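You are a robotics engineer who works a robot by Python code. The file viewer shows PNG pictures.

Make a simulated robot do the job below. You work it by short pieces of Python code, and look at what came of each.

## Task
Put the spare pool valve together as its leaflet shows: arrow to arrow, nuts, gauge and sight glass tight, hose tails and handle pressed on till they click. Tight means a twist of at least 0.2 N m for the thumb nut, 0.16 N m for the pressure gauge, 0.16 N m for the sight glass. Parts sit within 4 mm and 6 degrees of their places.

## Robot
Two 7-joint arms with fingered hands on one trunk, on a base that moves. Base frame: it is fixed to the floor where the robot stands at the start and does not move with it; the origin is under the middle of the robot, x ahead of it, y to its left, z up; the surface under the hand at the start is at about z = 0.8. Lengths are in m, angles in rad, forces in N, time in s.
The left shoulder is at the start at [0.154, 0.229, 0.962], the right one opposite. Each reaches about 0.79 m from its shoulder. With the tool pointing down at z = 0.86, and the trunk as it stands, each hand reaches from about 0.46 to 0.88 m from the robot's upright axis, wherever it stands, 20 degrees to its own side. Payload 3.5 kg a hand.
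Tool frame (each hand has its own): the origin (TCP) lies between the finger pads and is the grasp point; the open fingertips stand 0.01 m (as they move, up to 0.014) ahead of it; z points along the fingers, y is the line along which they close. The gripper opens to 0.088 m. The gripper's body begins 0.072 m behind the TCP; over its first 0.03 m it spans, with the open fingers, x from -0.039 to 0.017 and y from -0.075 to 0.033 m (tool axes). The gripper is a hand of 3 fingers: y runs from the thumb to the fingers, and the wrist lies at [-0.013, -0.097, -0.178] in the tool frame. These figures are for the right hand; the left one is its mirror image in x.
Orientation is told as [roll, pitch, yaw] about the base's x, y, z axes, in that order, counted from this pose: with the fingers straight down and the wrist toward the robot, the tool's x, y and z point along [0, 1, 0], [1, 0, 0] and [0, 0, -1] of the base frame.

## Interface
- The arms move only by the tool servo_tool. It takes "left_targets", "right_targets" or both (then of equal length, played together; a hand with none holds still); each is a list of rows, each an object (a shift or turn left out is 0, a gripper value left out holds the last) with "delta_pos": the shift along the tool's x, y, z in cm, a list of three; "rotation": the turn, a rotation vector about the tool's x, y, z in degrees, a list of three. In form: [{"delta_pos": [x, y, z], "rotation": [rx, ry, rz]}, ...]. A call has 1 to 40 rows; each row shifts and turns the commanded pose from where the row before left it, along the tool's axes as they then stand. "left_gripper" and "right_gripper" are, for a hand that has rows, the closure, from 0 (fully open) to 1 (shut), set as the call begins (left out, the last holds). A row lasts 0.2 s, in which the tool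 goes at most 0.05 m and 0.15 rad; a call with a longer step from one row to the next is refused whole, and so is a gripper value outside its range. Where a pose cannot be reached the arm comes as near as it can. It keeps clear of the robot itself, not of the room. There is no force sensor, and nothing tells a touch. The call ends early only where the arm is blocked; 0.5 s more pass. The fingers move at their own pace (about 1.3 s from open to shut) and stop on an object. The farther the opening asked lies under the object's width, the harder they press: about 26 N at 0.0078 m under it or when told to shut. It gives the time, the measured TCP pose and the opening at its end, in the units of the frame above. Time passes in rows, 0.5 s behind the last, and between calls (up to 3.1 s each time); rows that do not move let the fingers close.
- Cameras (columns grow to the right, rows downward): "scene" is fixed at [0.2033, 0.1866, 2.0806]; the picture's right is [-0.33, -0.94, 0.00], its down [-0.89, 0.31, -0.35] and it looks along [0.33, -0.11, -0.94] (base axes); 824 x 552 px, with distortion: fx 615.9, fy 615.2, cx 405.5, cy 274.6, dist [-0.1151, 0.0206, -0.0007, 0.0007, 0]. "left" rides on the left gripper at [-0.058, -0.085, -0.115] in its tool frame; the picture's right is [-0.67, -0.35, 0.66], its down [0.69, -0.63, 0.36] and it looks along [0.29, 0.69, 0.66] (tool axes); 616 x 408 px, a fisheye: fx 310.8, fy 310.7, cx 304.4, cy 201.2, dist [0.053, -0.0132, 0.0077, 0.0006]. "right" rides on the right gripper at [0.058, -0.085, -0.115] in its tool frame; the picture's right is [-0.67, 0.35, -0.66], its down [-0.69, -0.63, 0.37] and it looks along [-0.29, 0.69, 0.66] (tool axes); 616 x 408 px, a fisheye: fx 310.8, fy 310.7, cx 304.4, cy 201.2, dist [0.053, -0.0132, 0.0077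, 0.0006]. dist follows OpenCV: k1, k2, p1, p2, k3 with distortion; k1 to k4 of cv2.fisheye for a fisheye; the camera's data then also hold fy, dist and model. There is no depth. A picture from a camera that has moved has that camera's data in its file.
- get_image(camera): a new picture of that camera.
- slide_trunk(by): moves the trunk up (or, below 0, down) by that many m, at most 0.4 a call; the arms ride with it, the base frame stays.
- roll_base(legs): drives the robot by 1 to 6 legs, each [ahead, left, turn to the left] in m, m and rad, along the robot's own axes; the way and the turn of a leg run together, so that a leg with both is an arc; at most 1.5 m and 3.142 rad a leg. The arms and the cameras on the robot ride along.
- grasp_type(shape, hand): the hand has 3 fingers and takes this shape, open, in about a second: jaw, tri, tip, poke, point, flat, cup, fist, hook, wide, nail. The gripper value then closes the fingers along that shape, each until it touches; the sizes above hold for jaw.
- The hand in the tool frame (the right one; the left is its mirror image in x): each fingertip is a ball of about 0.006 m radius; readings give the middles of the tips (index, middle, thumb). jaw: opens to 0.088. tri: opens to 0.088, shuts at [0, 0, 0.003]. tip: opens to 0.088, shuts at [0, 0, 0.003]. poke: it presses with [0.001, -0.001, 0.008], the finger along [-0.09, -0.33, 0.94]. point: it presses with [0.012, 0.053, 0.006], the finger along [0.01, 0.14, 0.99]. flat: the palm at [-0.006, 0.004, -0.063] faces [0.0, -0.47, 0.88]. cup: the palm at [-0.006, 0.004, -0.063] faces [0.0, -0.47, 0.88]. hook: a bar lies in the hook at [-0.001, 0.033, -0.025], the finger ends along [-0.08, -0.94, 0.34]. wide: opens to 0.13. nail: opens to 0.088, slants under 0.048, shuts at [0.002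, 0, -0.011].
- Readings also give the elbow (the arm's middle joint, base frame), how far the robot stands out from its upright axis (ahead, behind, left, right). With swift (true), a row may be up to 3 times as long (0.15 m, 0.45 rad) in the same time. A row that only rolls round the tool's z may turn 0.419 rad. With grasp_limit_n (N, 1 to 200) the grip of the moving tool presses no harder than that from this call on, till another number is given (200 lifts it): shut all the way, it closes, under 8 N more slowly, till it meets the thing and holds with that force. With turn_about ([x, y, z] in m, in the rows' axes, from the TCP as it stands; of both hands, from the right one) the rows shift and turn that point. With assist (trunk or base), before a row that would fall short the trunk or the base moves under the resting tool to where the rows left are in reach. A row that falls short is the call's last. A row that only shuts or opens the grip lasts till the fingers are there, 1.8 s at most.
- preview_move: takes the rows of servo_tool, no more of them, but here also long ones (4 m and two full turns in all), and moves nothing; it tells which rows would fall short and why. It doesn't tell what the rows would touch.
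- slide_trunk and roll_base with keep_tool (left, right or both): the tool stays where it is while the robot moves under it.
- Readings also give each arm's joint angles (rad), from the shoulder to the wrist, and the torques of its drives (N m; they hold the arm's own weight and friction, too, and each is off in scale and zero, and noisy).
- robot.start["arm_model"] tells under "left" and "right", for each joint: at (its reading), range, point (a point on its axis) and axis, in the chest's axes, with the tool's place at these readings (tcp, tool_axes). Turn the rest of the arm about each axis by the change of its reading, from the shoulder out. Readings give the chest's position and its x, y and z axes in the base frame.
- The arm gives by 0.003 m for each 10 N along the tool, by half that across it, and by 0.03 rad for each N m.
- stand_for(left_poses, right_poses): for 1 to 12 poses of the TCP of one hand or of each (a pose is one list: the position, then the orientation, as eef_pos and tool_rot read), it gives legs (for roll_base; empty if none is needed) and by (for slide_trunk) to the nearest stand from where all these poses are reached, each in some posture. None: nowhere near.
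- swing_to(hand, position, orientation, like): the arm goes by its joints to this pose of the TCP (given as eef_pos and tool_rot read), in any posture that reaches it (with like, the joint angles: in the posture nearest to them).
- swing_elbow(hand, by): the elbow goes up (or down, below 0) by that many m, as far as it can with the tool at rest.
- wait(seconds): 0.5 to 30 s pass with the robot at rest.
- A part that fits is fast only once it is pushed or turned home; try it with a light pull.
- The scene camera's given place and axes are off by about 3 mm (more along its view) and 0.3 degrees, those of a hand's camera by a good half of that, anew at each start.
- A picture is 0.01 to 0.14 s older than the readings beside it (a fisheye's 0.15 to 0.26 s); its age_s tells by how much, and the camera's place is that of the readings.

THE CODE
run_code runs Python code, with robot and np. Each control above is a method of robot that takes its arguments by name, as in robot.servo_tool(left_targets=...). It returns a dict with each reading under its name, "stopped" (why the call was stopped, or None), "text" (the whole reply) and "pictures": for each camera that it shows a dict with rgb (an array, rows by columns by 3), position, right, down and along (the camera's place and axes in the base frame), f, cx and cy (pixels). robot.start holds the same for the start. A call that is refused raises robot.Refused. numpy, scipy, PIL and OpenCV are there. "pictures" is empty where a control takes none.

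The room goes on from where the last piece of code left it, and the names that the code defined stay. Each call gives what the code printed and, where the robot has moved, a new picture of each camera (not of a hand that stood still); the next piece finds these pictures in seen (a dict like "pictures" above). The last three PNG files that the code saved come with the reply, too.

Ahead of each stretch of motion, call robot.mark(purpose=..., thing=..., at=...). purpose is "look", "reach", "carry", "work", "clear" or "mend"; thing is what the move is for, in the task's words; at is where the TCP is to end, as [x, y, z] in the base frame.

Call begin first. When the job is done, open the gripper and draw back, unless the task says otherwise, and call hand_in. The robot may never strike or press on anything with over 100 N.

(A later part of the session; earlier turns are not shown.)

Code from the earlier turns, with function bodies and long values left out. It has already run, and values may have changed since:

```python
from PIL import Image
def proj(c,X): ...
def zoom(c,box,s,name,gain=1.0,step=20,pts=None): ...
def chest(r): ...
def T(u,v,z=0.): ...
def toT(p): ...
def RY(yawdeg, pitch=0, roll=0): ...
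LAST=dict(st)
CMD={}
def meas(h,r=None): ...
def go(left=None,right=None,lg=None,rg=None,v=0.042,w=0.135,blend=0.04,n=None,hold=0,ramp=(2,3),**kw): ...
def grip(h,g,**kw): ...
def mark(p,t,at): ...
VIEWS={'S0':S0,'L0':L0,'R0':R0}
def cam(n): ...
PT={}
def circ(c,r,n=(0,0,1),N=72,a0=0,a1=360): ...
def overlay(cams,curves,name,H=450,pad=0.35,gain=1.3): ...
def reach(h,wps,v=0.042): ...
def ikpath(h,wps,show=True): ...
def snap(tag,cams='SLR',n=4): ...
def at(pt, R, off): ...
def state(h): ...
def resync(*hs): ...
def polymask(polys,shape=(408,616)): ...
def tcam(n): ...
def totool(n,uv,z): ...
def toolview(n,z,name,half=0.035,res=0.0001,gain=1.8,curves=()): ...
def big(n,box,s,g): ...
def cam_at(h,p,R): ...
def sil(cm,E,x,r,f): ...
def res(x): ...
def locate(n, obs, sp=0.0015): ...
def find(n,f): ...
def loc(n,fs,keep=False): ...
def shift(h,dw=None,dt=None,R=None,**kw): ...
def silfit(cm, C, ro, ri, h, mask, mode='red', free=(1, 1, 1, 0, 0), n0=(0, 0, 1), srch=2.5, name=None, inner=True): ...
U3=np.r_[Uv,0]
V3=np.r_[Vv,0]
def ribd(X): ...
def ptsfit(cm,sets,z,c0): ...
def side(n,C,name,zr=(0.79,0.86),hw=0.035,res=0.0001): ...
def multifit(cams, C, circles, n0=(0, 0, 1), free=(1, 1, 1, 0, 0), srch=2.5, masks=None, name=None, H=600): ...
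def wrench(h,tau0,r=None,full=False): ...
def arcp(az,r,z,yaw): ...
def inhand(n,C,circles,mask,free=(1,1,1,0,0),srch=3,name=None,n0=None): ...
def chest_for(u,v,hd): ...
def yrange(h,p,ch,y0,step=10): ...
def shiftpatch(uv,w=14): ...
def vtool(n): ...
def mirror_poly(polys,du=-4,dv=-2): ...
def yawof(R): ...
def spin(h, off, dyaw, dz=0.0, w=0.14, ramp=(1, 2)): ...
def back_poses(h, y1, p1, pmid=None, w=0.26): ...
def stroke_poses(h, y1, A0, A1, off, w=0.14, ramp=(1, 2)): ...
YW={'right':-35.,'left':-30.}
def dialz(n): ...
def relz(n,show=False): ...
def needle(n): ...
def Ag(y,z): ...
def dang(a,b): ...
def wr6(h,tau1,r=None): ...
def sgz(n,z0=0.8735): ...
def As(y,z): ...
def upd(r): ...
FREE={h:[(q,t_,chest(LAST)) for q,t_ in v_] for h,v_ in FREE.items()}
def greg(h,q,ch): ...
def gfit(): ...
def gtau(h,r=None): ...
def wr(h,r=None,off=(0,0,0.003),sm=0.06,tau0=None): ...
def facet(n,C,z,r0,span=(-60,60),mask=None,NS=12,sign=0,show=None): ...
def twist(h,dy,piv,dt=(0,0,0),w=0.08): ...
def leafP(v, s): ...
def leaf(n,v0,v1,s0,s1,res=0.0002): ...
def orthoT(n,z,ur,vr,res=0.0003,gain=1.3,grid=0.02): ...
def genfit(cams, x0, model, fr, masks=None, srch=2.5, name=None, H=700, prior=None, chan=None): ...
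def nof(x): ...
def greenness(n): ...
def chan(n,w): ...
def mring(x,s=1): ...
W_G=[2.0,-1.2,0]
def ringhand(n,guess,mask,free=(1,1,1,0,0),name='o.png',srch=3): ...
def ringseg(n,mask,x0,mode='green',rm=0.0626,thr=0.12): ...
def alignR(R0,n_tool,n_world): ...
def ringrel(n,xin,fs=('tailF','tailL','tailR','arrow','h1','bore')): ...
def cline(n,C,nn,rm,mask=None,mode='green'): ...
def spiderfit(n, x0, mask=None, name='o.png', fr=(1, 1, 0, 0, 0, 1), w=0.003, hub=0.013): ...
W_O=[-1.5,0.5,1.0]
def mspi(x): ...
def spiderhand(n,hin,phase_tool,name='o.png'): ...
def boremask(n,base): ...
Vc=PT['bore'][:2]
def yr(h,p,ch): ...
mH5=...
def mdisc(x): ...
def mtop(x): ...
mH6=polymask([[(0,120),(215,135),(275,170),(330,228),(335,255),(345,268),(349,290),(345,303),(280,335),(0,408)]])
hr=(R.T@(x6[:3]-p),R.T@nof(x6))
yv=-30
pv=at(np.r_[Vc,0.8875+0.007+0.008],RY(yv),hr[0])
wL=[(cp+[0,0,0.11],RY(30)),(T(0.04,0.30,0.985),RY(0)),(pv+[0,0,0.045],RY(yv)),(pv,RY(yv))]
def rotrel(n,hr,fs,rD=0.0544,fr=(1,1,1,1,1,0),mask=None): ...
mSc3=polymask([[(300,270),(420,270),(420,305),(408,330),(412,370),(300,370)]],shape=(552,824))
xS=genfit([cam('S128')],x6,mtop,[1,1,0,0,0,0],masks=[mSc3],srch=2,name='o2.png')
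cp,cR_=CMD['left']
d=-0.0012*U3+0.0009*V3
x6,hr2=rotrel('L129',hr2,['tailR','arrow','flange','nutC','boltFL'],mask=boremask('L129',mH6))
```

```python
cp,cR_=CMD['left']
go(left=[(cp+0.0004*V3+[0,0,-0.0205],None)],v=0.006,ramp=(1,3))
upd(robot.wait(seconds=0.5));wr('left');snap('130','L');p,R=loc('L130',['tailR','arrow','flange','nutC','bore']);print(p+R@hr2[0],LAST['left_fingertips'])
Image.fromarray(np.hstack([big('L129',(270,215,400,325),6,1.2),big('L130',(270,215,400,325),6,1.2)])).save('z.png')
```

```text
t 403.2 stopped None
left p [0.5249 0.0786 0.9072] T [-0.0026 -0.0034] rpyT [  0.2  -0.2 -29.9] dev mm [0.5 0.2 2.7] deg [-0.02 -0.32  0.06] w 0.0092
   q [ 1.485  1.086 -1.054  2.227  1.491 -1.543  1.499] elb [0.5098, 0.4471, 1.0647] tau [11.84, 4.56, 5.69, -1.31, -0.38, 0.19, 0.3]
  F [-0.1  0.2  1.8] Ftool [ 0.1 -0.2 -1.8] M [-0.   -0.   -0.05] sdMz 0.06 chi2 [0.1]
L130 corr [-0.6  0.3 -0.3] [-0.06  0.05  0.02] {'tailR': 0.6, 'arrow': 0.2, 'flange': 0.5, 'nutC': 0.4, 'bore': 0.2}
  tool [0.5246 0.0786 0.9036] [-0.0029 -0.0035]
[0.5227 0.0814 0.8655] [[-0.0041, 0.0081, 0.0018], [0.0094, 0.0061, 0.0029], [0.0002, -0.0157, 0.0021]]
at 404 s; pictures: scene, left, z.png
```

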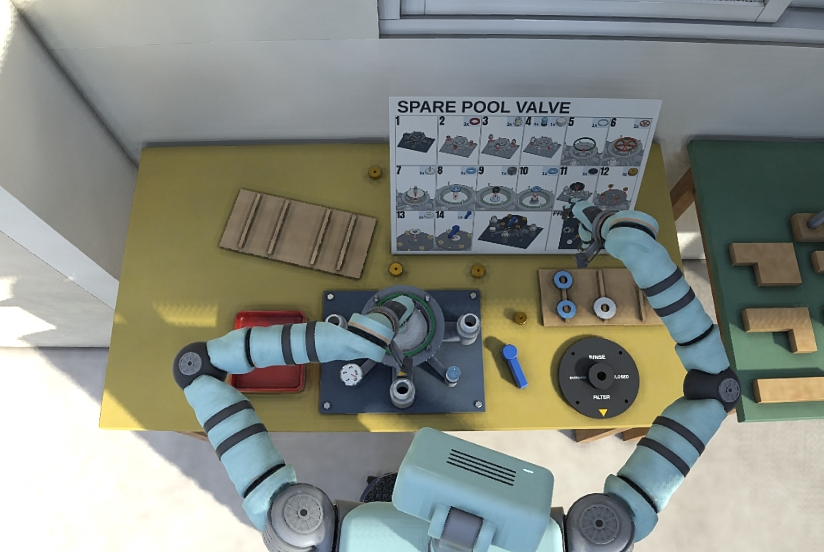

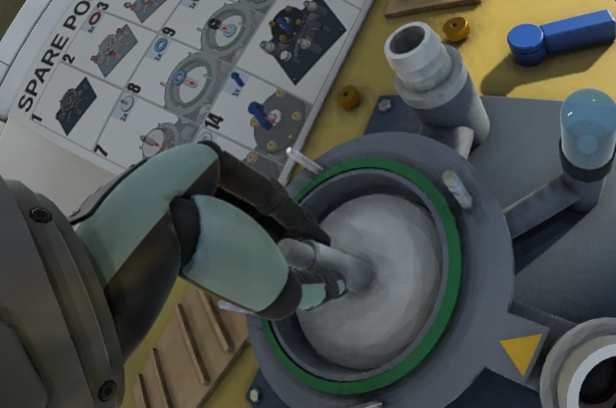

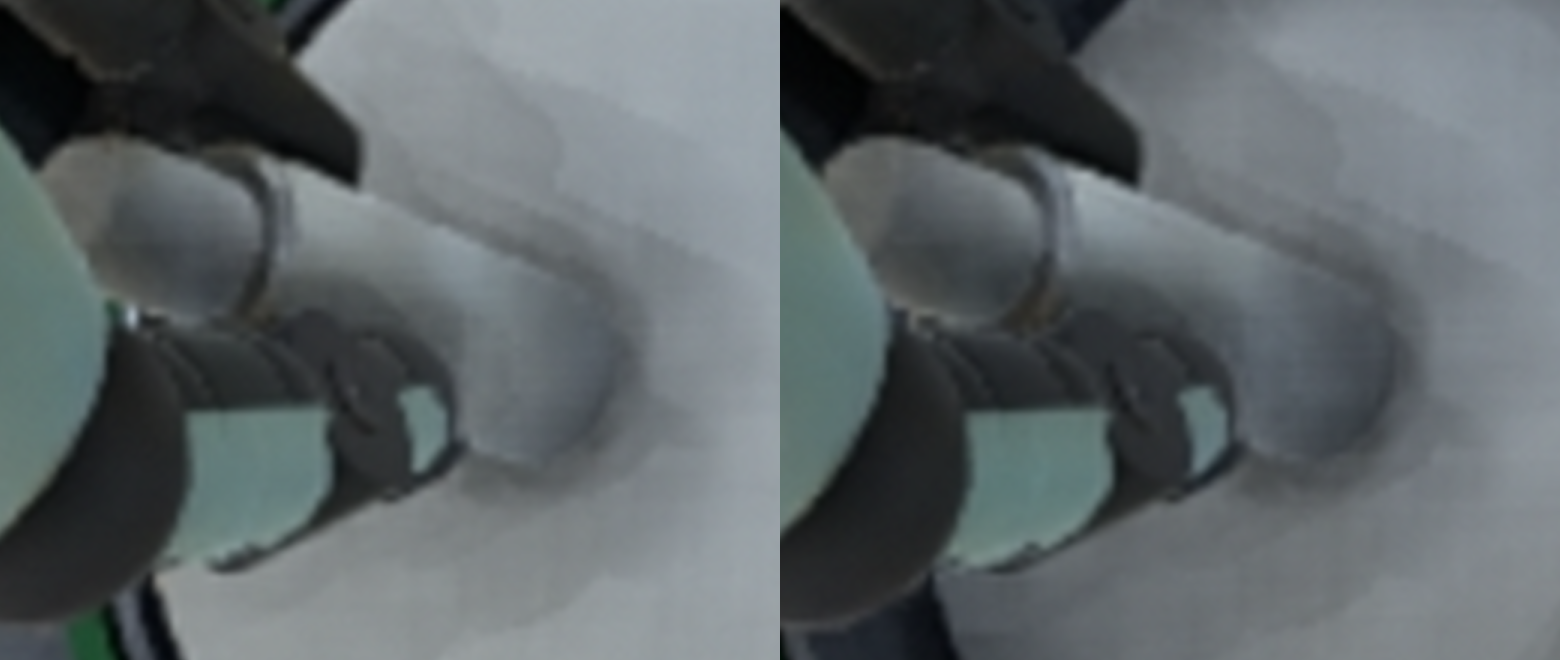

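```python
cp,cR_=CMD['left']
go(left=[(cp+[0.0001,-0.0009,-0.0018],None)],v=0.002,ramp=(0,0));wr('left')
mark('clear','rotor',np.r_[Vc,0.97])
grip('left',0.55);snap('131','L');p,R=loc('L131',['tailR','arrow','flange','nutC','bore'])
x6=genfit([cam('L131')],np.r_[Vc,0.865,0,0,0.0544],mtop,[1,1,1,0,0,0],masks=[boremask('L131',mH5)],srch=3,name='o.png');print((toT(x6[:3])-toT(PT['bore']))*1e3)
cm=cam('L131');cur=[circ(np.r_[Vc,z_],r_,N=30) for z_,r_ in((0.865,0.0092),(0.914,0.0092),(0.914,0.0065),(0.926,0.0065),(0.929,0.0045))]
zoom(cm,(265,220,385,310),10,'z.png',1.1,pts=proj(cm,np.vstack(cur)))
```

```text
t 404.4 stopped None
left p [0.524  0.0773 0.9058] T [-0.0031 -0.0049] rpyT [  0.2  -0.2 -29.7] dev mm [-0.5 -0.2  3.1] deg [-0.06 -0.28  0.29] w 0.0093
   q [ 1.484  1.08  -1.056  2.222  1.485 -1.541  1.499] elb [0.5098, 0.4426, 1.0625] tau [10.19, 4.84, 4.73, -1.05, -0.21, 0.33, 0.22]
  F [-0.4  0.1 -0.7] Ftool [-0.3 -0.3  0.7] M [-0.02  0.   -0.03] sdMz 0.06 chi2 [4.1]
t 405.9 stopped None
left p [0.5242 0.0766 0.9049] T [-0.0027 -0.0055] rpyT [  0.3  -0.2 -29.8] dev mm [-0.3 -0.9  2.2] deg [ 0.02 -0.37  0.17] w 0.0393
   q [ 1.484  1.079 -1.056  2.22   1.485 -1.541  1.499] elb [0.5098, 0.4426, 1.0625] tau [11.4, 4.74, 5.08, -1.1, -0.3, 0.21, 0.22]
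tips [[-0.0048, 0.0266, 0.0029], [0.0109, 0.0242, 0.0035], [0.0003, -0.027, 0.0028]]
L131 corr [ 0.1 -1.5 -0.9] [-0.    0.07  0.04] {'tailR': 0.7, 'arrow': 1.9, 'flange': 1.4, 'nutC': 0.4, 'bore': 0.5}
  tool [0.5252 0.0764 0.9014] [-0.0016 -0.0054]
fit [0.528  0.0784 0.8603] T [ 0.0004 -0.0027] [0. 0. 1.] [54.4] med 0.21 62
[  5.3933  -0.0035 -27.156 ]
at 406 s; pictures: scene, left, o.png, z.png
```

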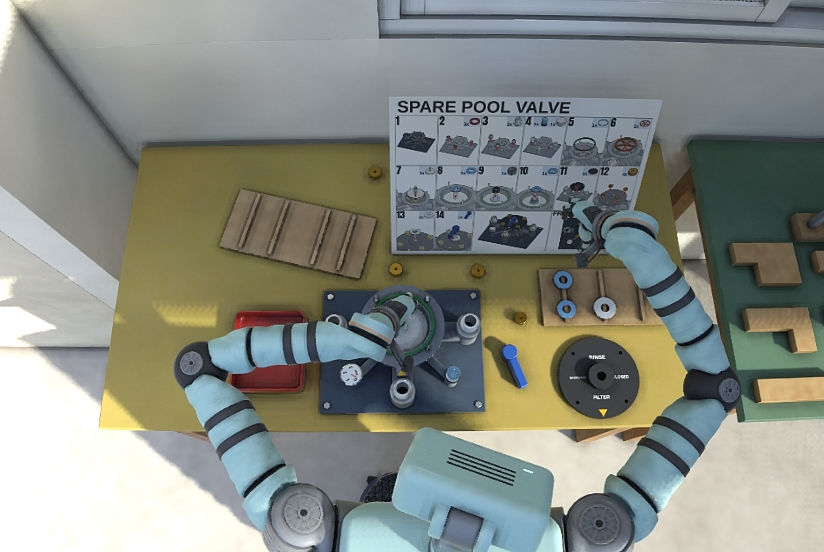

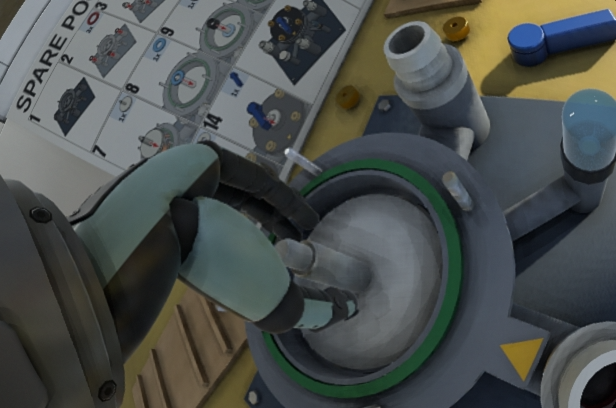

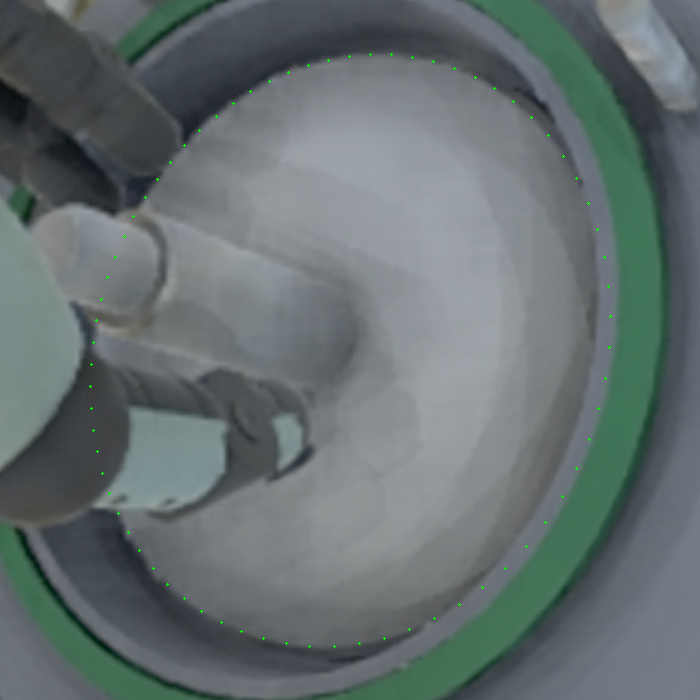

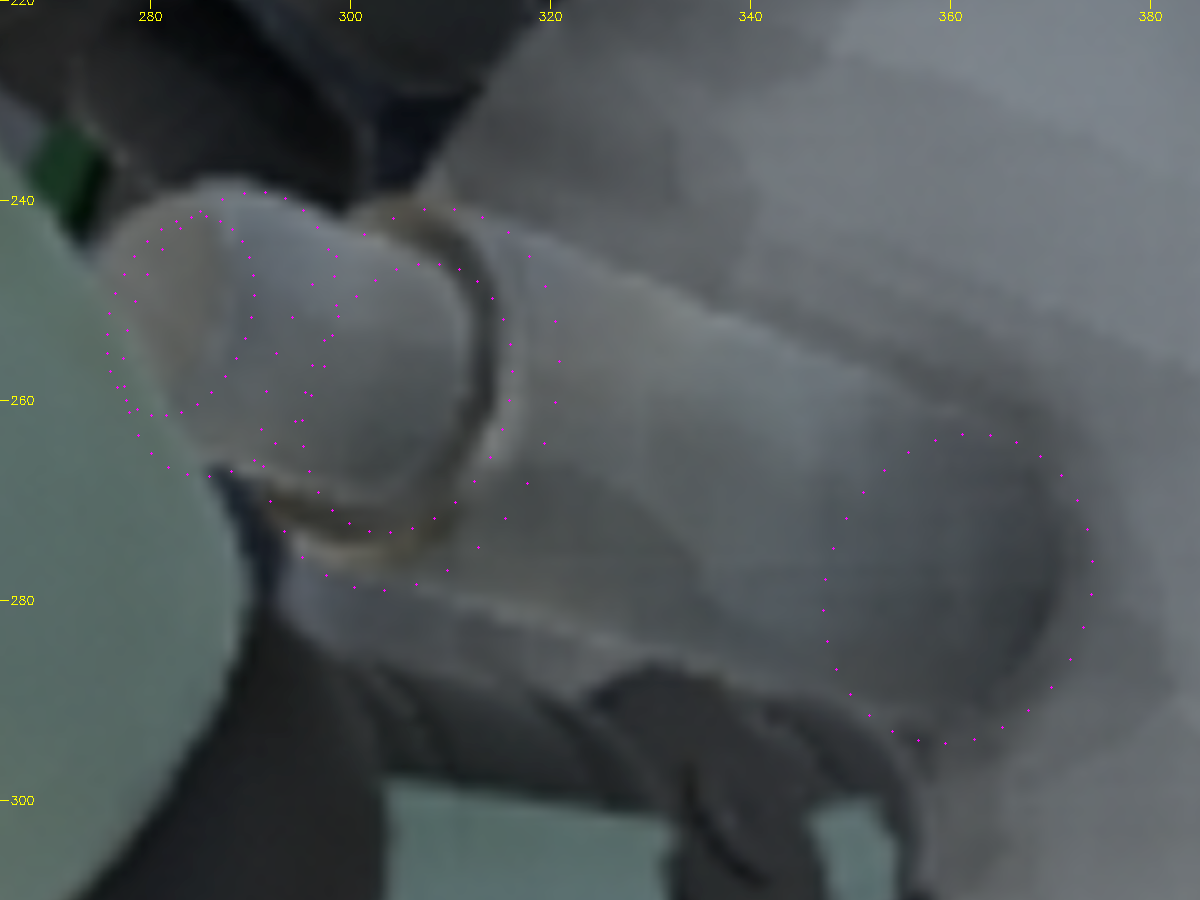

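```python
FREE['left'].append((LAST['left_joint angles'],LAST['left_joint torques'],chest(LAST)))
loc('R124',['nutA','nutB','nutC','blue1','blue2','boltFR']);print(vtool('R124')[0]-meas('right')[0])
def mwash(x):return mring(x,-1)
W_B=[-1.5,0,1.5]
for f in('blue1','blue2'):
    xb=genfit([chan('R124',W_B),chan('R123',W_B),chan('S123',W_B)],np.r_[PT[f]-[0,0,0.002],0,0,0.02,0.0096,0.004],mwash,[1,1,1,0,0,1,1,1],srch=2)
    overlay([cam('R124'),cam('R123')],[circ(xb[:3]+[0,0,dz],r,N=36) for dz,r,*_ in mring(xb)[2]],f+'.png',500,0.3,1.5)
resync('left','right');cp,cR_=CMD['left']
wL=[(cp+[0,0,0.07],None),(T(0.05,0.25,0.97),RY(-80))]
reach('left',wL);ikpath('left',wL)
ob=np.array([-0.002,-0.001,0.0])
for f in('blue1','blue2'):
    ph=at(PT[f]+[0,0,0.025],RY(90),ob);wR=[(ph+[0,0,0.04],RY(90)),(ph,RY(90))];reach('right',wR);ikpath('right',wR)
```

```text
R124 corr [-0.2 -1.1  0.9] [-0.    0.   -0.01] {'nutA': 0.2, 'nutB': 0.2, 'nutC': 0.7, 'blue1': 0.2, 'blue2': 0.3, 'boltFR': 0.1}
  tool [ 0.5623 -0.2895  0.9901] [ 0.1508 -0.3401]
[ 0.0004 -0.0004 -0.0013]
fit [ 0.519  -0.2914  0.8216] T [ 0.1104 -0.3558] [0. 0. 1.] [20.   9.3  2.7] med 0.2 569
fit [ 0.4549 -0.2709  0.8214] T [ 0.0432 -0.3569] [0. 0. 1.] [20.   9.4  3.3] med 0.23 529
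every row is in reach
[-0.002 -0.005  0.974] e 0.0002 [ 1.63  1.11 -1.01  2.17  1.71 -1.6   1.47] elb [-0.13  0.33  1.11]
[0.05 0.25 0.97] e 0.0000 [ 1.19  1.45 -0.66  1.48  2.66 -1.74 -0.46] elb [-0.22  0.42  1.08]
every row is in reach
[ 0.109 -0.355  0.886] e 0.0001 [ 1.35  0.91 -0.68  0.98  2.47 -1.96 -0.66] elb [-0.16 -0.48  1.02]
[ 0.109 -0.355  0.846] e 0.0001 [ 1.28  0.88 -0.67  0.96  2.4  -1.89 -0.74] elb [-0.16 -0.48  1.  ]
every row is in reach
[ 0.041 -0.356  0.886] e 0.0001 [ 1.15  1.12 -0.64  1.42  2.49 -1.8  -0.57] elb [-0.22 -0.54  1.01]
[ 0.041 -0.356  0.846] e 0.0001 [ 1.08  1.08 -0.64  1.41  2.42 -1.74 -0.64] elb [-0.22 -0.54  0.99]
at 406 s; pictures: scene, blue1.png, blue2.png
```

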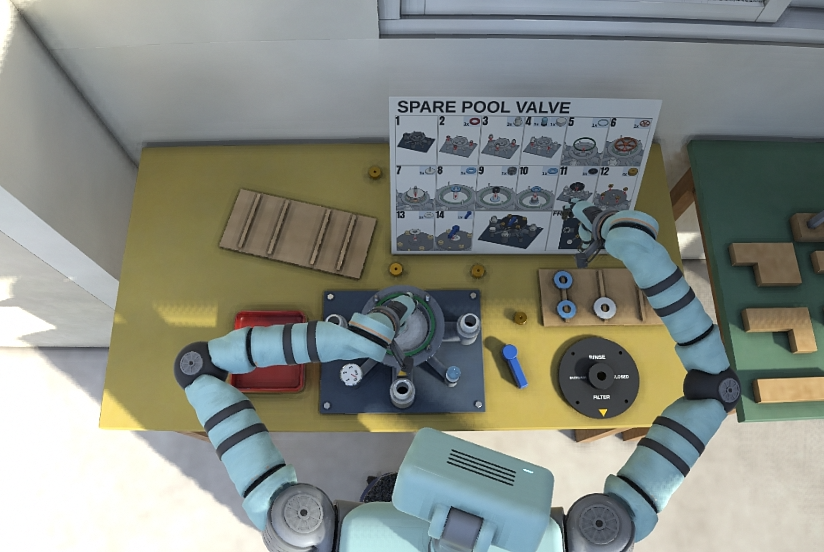

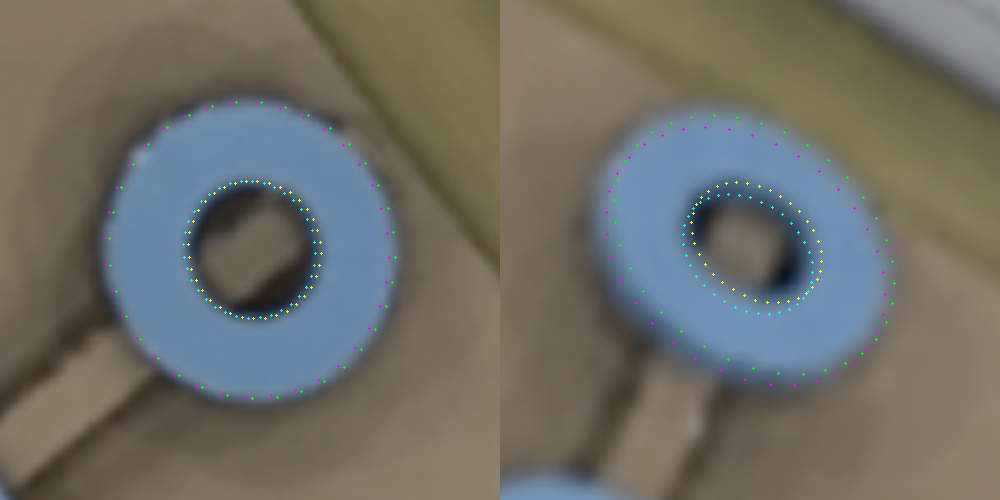

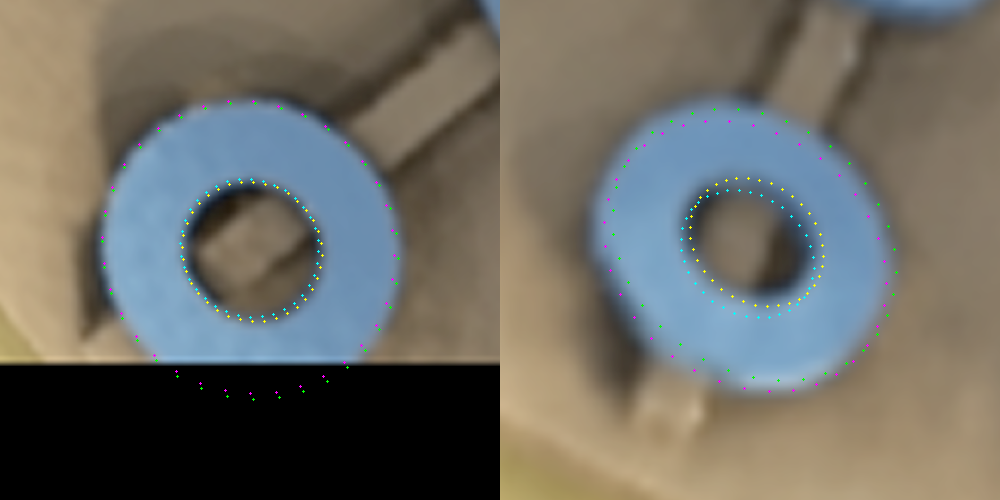

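```python
import inspect
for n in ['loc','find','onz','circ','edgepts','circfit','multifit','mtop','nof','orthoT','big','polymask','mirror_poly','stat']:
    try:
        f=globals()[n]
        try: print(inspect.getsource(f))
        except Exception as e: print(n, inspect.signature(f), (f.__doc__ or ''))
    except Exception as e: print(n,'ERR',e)
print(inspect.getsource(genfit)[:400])
print(W_B,W_G,W_O)
for k in ['blue1','blue2','bore']:print(k,PT[k],toT(PT[k]))
```

```text
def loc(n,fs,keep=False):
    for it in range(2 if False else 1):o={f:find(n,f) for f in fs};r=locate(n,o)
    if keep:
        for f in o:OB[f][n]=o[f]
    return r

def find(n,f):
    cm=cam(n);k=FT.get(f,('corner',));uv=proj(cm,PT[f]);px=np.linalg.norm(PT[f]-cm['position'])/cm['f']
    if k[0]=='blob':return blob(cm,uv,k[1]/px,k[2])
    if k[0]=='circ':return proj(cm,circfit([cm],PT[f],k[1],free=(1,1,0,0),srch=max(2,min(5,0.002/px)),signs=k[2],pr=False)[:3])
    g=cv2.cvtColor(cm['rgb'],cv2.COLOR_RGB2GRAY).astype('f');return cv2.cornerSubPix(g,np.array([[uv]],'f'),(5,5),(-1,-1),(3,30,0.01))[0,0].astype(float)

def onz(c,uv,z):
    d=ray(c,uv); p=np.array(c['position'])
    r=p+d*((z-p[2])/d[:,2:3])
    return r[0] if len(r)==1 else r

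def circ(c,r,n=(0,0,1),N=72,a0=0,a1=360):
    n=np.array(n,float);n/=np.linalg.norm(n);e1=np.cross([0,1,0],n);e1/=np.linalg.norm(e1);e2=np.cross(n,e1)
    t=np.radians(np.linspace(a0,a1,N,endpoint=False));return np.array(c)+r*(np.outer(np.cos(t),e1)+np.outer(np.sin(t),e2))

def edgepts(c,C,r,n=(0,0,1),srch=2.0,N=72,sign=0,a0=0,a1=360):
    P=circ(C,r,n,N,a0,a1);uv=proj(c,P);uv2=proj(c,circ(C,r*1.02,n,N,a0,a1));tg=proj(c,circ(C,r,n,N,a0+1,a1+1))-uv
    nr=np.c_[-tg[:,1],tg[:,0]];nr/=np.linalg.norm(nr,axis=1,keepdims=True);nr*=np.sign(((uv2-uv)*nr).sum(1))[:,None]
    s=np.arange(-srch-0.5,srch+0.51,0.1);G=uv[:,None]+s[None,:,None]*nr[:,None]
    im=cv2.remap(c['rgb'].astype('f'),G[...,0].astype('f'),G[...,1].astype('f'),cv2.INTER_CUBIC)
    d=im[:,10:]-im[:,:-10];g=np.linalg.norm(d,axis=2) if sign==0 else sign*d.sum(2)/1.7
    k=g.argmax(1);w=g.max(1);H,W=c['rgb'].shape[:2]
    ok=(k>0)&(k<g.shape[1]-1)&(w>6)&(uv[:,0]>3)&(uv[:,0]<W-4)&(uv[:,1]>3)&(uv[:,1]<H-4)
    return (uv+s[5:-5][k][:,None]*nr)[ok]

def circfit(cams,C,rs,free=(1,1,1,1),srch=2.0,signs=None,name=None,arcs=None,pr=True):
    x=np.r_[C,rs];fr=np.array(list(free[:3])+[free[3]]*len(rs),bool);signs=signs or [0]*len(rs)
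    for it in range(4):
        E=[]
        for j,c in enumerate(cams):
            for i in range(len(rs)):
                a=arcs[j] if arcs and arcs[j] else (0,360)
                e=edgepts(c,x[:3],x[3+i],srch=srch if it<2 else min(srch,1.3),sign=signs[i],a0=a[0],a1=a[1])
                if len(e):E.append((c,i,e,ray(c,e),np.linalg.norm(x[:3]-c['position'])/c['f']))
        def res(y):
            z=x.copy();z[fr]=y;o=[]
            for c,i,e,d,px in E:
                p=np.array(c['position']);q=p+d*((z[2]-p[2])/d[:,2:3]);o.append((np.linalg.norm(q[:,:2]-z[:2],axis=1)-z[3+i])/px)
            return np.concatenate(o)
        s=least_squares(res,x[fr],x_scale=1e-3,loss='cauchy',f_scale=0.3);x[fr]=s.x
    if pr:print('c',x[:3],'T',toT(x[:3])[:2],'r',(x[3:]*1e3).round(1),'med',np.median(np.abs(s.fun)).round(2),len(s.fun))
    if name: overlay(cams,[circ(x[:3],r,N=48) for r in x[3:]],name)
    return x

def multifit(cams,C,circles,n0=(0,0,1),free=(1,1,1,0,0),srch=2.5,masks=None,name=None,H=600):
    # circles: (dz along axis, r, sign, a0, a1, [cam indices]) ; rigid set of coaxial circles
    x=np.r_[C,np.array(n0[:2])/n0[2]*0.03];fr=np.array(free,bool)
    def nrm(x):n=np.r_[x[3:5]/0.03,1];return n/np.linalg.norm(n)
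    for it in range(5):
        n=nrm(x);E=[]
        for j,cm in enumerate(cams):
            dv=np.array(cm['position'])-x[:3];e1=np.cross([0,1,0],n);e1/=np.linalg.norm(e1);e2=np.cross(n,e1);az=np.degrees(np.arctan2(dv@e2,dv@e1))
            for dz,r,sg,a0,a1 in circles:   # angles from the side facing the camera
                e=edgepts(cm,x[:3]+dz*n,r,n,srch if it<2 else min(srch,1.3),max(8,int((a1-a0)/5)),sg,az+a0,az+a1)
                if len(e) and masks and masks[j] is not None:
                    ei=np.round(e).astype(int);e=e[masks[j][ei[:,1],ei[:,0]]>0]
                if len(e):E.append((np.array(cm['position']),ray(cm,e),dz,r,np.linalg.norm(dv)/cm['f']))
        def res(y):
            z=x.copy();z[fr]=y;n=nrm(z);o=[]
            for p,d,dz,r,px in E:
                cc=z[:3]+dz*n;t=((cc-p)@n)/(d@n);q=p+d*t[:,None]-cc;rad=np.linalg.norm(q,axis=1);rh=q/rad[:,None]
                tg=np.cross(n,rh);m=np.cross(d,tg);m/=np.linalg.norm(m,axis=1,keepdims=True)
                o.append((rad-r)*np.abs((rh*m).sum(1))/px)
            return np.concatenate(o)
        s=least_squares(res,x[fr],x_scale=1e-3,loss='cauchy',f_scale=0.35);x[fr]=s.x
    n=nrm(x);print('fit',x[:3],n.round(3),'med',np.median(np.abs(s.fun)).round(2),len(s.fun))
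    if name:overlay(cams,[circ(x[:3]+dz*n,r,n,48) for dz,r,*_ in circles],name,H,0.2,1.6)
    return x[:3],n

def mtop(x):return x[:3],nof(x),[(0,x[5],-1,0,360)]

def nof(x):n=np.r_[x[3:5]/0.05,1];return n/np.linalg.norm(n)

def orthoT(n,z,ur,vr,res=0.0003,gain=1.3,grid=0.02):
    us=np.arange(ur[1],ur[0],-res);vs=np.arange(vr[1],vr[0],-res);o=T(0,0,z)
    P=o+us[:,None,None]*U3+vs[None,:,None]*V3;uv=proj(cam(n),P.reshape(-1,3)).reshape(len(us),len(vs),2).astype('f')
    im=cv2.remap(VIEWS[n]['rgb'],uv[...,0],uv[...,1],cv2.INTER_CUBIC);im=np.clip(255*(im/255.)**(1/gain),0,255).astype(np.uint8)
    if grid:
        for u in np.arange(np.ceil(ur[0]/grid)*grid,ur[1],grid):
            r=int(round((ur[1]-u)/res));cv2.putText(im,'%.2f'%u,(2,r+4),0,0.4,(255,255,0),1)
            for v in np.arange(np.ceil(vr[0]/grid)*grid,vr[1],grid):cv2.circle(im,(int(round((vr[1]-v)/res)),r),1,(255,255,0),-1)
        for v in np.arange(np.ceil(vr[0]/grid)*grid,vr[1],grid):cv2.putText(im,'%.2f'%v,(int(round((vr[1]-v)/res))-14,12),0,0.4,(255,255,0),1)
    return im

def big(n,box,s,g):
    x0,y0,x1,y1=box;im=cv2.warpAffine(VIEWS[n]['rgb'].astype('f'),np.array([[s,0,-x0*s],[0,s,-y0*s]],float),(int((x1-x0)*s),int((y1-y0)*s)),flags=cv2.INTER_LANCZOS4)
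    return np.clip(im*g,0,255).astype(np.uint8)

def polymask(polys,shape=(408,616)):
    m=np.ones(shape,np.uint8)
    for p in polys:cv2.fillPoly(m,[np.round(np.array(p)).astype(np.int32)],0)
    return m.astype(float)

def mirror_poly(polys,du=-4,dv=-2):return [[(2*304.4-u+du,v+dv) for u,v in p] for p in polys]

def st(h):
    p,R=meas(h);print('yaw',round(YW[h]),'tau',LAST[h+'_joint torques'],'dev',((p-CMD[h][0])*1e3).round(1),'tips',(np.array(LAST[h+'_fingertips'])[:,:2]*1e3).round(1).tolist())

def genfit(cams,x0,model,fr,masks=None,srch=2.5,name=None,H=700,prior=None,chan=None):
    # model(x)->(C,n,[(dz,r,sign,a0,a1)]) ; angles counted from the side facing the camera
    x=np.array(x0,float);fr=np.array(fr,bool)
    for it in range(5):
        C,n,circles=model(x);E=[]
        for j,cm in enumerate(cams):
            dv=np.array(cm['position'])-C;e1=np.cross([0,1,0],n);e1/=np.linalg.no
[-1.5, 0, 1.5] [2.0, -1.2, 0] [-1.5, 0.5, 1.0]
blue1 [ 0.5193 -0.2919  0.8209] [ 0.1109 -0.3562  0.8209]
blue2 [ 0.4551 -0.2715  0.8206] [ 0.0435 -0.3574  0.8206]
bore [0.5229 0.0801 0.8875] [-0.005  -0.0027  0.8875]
at 406 s; pictures: none, as the robot has not moved
```

```python
snap('132','SLR',4)
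Image.fromarray(VIEWS['S132']['rgb'].astype(np.uint8)).resize((1236,828),Image.LANCZOS).save('a.png')
Image.fromarray(np.hstack([VIEWS['L132']['rgb'],VIEWS['R132']['rgb']]).astype(np.uint8)).save('b.png')
print(YW,[ (h,toT(meas(h)[0]),yawof(meas(h)[1])) for h in('left','right')])
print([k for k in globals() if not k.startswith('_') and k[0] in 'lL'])
```

```text
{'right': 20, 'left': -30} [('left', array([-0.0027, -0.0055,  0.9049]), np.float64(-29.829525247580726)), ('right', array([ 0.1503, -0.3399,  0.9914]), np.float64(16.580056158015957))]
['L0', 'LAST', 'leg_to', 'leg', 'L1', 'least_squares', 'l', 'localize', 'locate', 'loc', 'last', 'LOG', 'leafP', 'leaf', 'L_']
at 406 s; pictures: a.png, b.png
```

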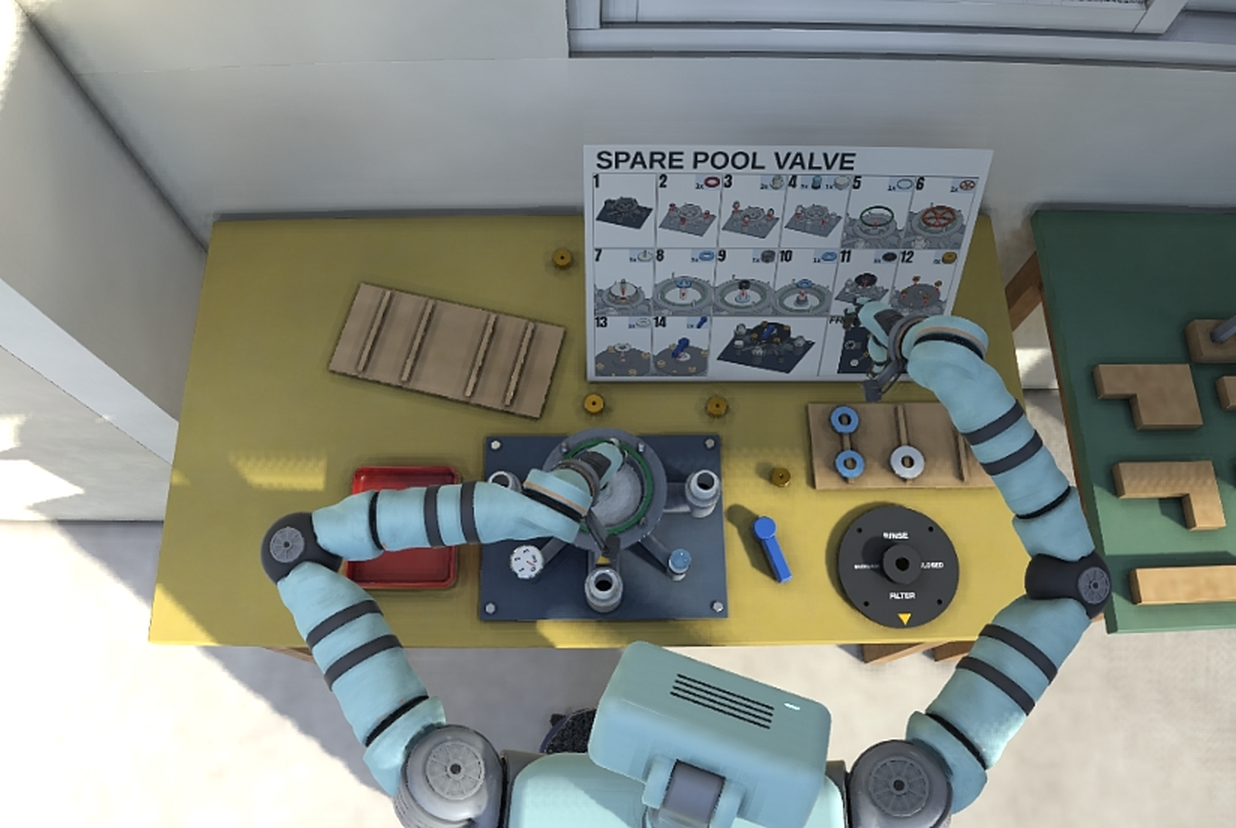

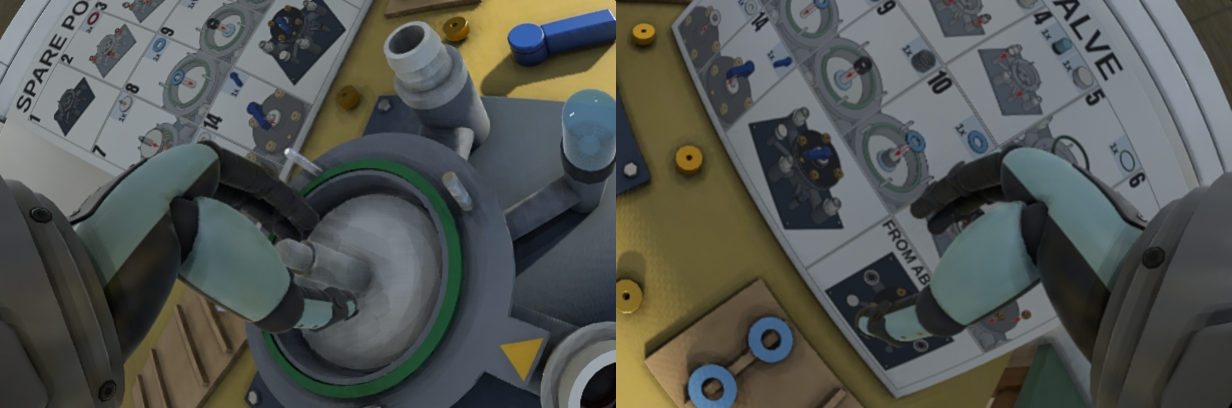

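```python
resync('left','right')
ob=np.array([-0.002,-0.001,0.])
cp,cR=CMD['left']
wL=[(cp+[0,0,0.07],None),(T(0.05,0.25,0.97),RY(-80))]
ph=at(PT['blue2']+[0,0,0.025],RY(90),ob)
wR=[(ph+[0,0,0.04],RY(90)),(ph,RY(90))]
mark('reach','blue washer',ph)
r=go(left=wL,right=wR,blend=0.025)
YW['left']=-80;YW['right']=90
upd(robot.wait(seconds=0.5));snap('133','SLR',4)
Image.fromarray(np.hstack([VIEWS['L133']['rgb'],VIEWS['R133']['rgb']]).astype(np.uint8)).save('b.png')
```

```text
t 408.9 stopped None
left p [0.6572 0.3041 0.9701] T [0.0504 0.2526] rpyT [ -0.3  -0.  -80.2] dev mm [1.2 2.3 0.1] deg [ 0.05  0.34 -0.19] w 0.0397
   q [ 1.175  1.463 -0.628  1.494  2.674 -1.756 -0.449] elb [0.4496, 0.5546, 1.0838] tau [10.34, 8.59, 5.18, -1.28, 0.34, 0.38, 0.22]
right p [ 0.4547 -0.2694  0.8444] T [ 0.0424 -0.3556] rpyT [ 0.1  0.  90. ] dev mm [ 1.2  0.5 -1.2] deg [ 0.04  0.11 -0.02] w 0.0593
   q [ 1.075  1.094 -0.62   1.429  2.423 -1.751 -0.625] elb [0.1481, -0.3573, 0.9954] tau [13.09, 7.86, 8.62, 1.08, 0.2, 0.29, -0.04]
at 409 s; pictures: scene, right, left, b.png
```

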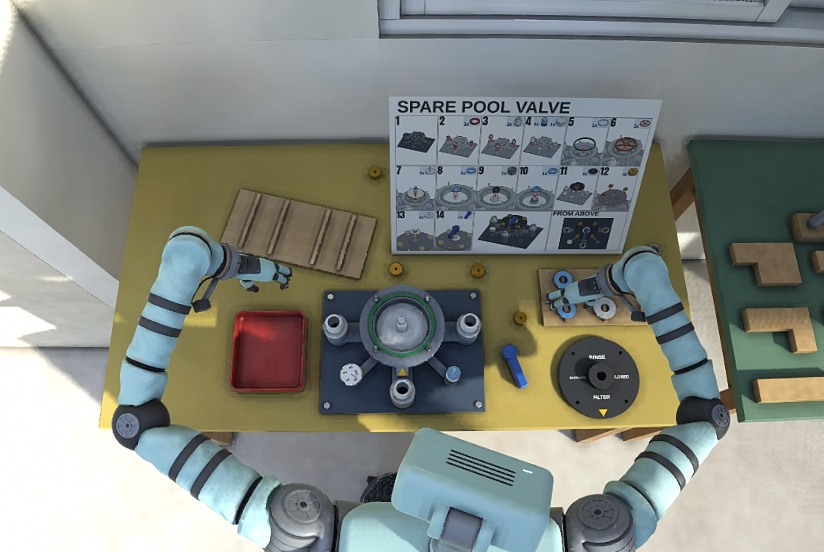

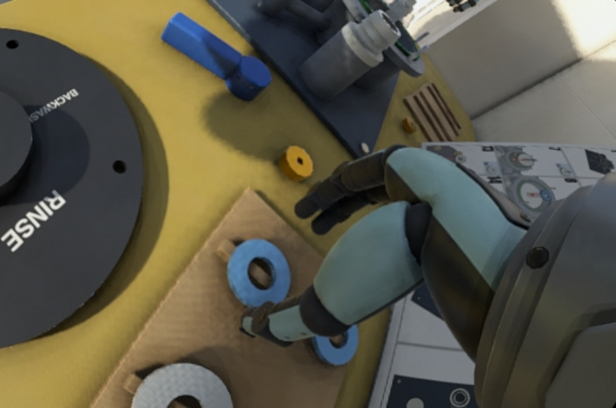

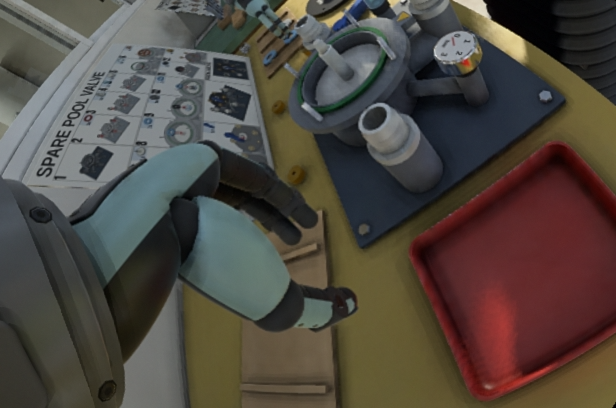

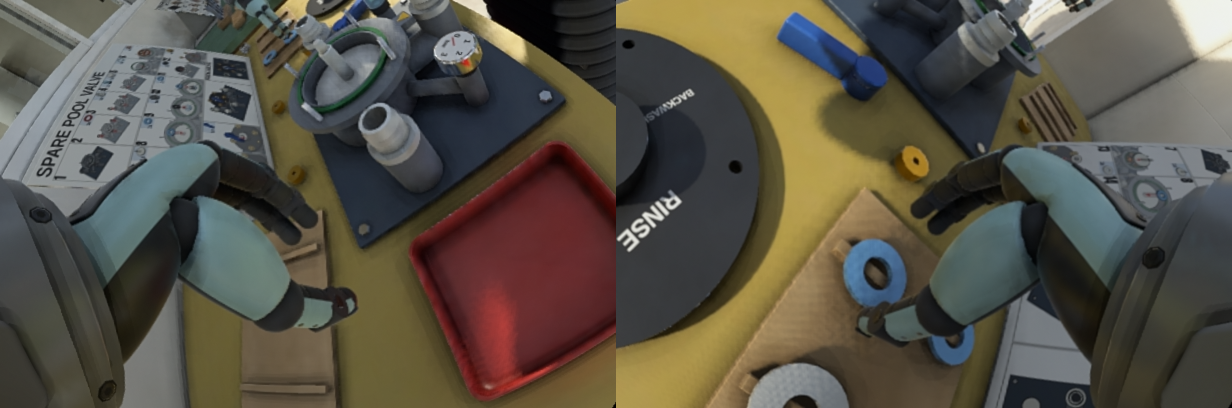

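```python
print(loc('R133',['nutC','lidFL','blue2','boltFR']) if False else '')
x0=np.r_[PT['blue2'][:2],0.819,0,0,0.020,0.0095,0.004]
mk=polymask([[(235,300),(300,290),(340,240),(616,140),(616,408),(330,350),(240,345)]])
xw=genfit([chan('R133',W_B)],x0,mwash,[1,1,0,0,0,1,1,1],[mk],3,'a.png')
xw2=genfit([chan('R133',W_B),chan('R132',W_B),chan('S132',W_B)],x0,mwash,[1,1,1,0,0,1,1,1],[mk,None,None],3,'b.png',H=450)
p,R=vtool('R133');print(R.T@(xw[:3]-p),R.T@(xw2[:3]-p))
zoom(VIEWS['L133'],(270,10,420,130),7,'c.png',1.3)
```

```text
fit [ 0.4536 -0.2722  0.819 ] T [ 0.0423 -0.3586] [0. 0. 1.] [20.   9.7  4.4] med 0.15 160
code11:77: RuntimeWarning: invalid value encountered in power
  im=np.clip(255*(im/255.)**(1/gain),0,255).astype(np.uint8)
code11:77: RuntimeWarning: invalid value encountered in cast
  im=np.clip(255*(im/255.)**(1/gain),0,255).astype(np.uint8)
fit [ 0.4547 -0.2713  0.8171] T [ 0.0431 -0.3573] [0. 0. 1.] [20.4  9.8  4.2] med 0.28 512
[-0.0005 -0.0019  0.0264] [-0.0012 -0.0007  0.0283]
at 409 s; pictures: a.png, b.png, c.png
```

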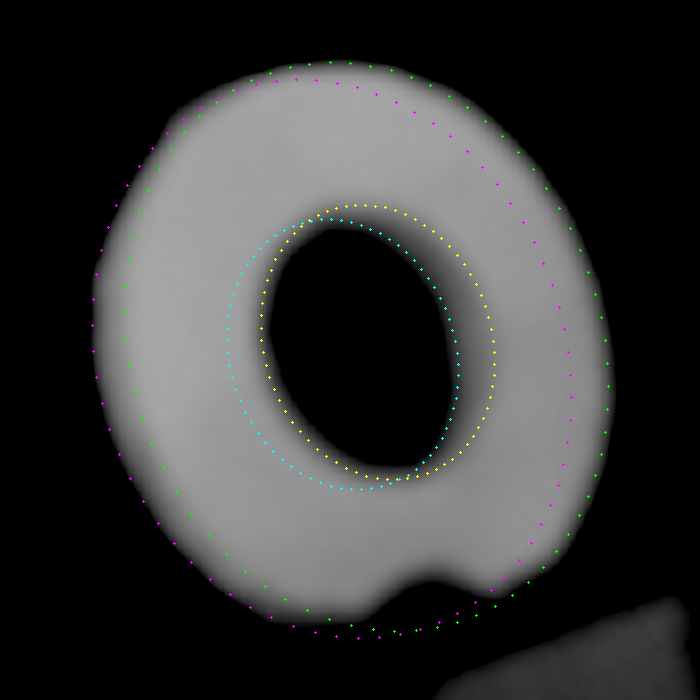

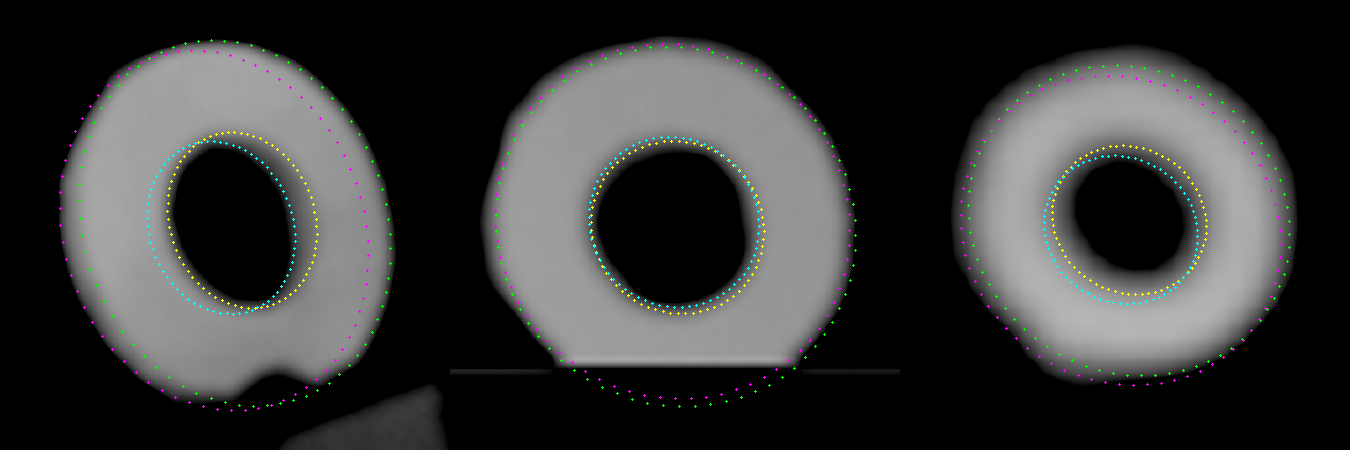

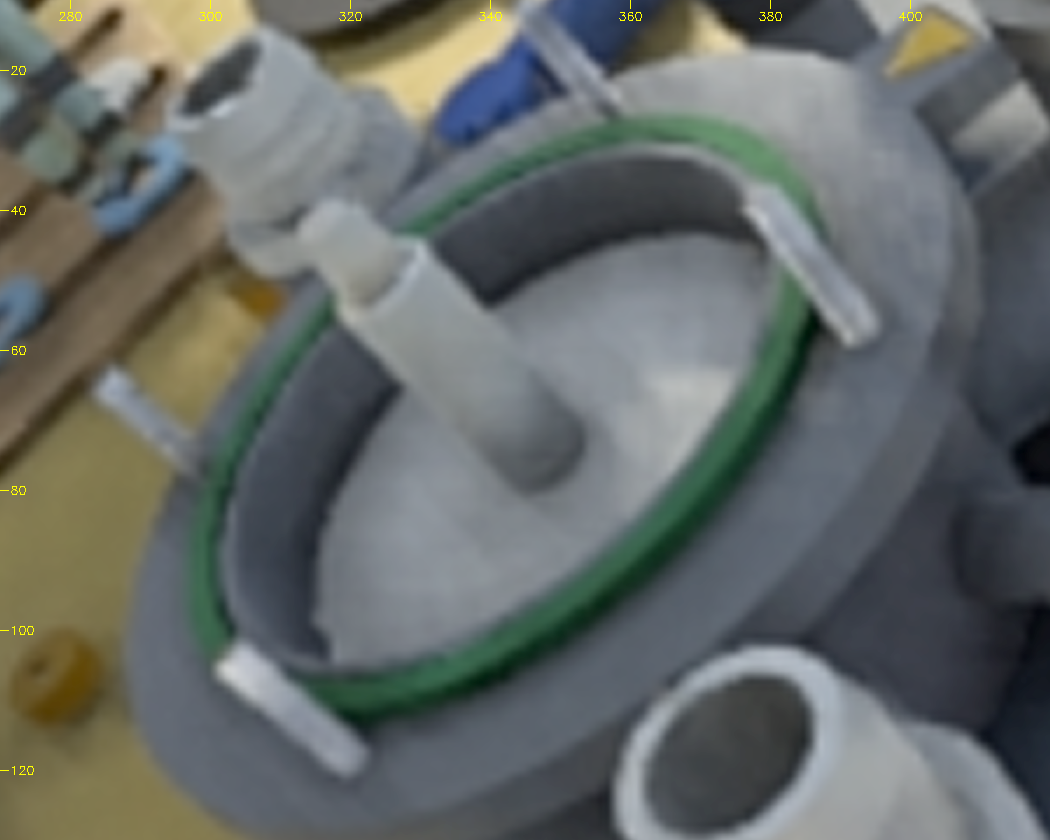

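```python
resync('right');cp,cR=CMD['right']
mark('reach','blue washer',cp+cR@np.array([0.001,-0.0003,0.026]))
r=shift('right',dt=(0.001,-0.0003,0.026),rg=0.42,v=0.012)
upd(robot.wait(seconds=0.5));snap('134','R',4)
p,R=vtool('R134')
x0=np.r_[xw[:2],0.818,0,0,0.020,0.0097,0.0042]
xw=genfit([chan('R134',W_B)],x0,mwash,[1,1,1,0,0,0,1,1],[None],3,None)
print(R.T@(xw[:3]-p),np.array(LAST['right_fingertips']).round(4))
zoom(VIEWS['R134'],(200,160,380,360),4,'c.png',1.3)
```

```text
t 410.6 stopped None
right p [ 0.453  -0.2707  0.8188] T [ 0.0412 -0.3573] rpyT [ 0.1  0.  90. ] dev mm [-0.2 -0.9 -0.1] deg [-0.    0.02  0.02] w 0.0509
   q [ 1.03   1.066 -0.614  1.414  2.375 -1.717 -0.674] elb [0.146, -0.354, 0.9804] tau [12.91, 7.91, 8.5, 1.28, 0.17, 0.28, -0.02]
fit [ 0.4547 -0.2725  0.8193] T [ 0.0434 -0.3585] [0. 0. 1.] [20.   9.6  4.3] med 0.19 156
[-0.0012 -0.0015 -0.001 ] [[ 0.0043  0.0311  0.0028]
 [-0.0091  0.0316  0.0026]
 [ 0.0005 -0.0326  0.0024]]
at 411 s; pictures: scene, right, c.png
```

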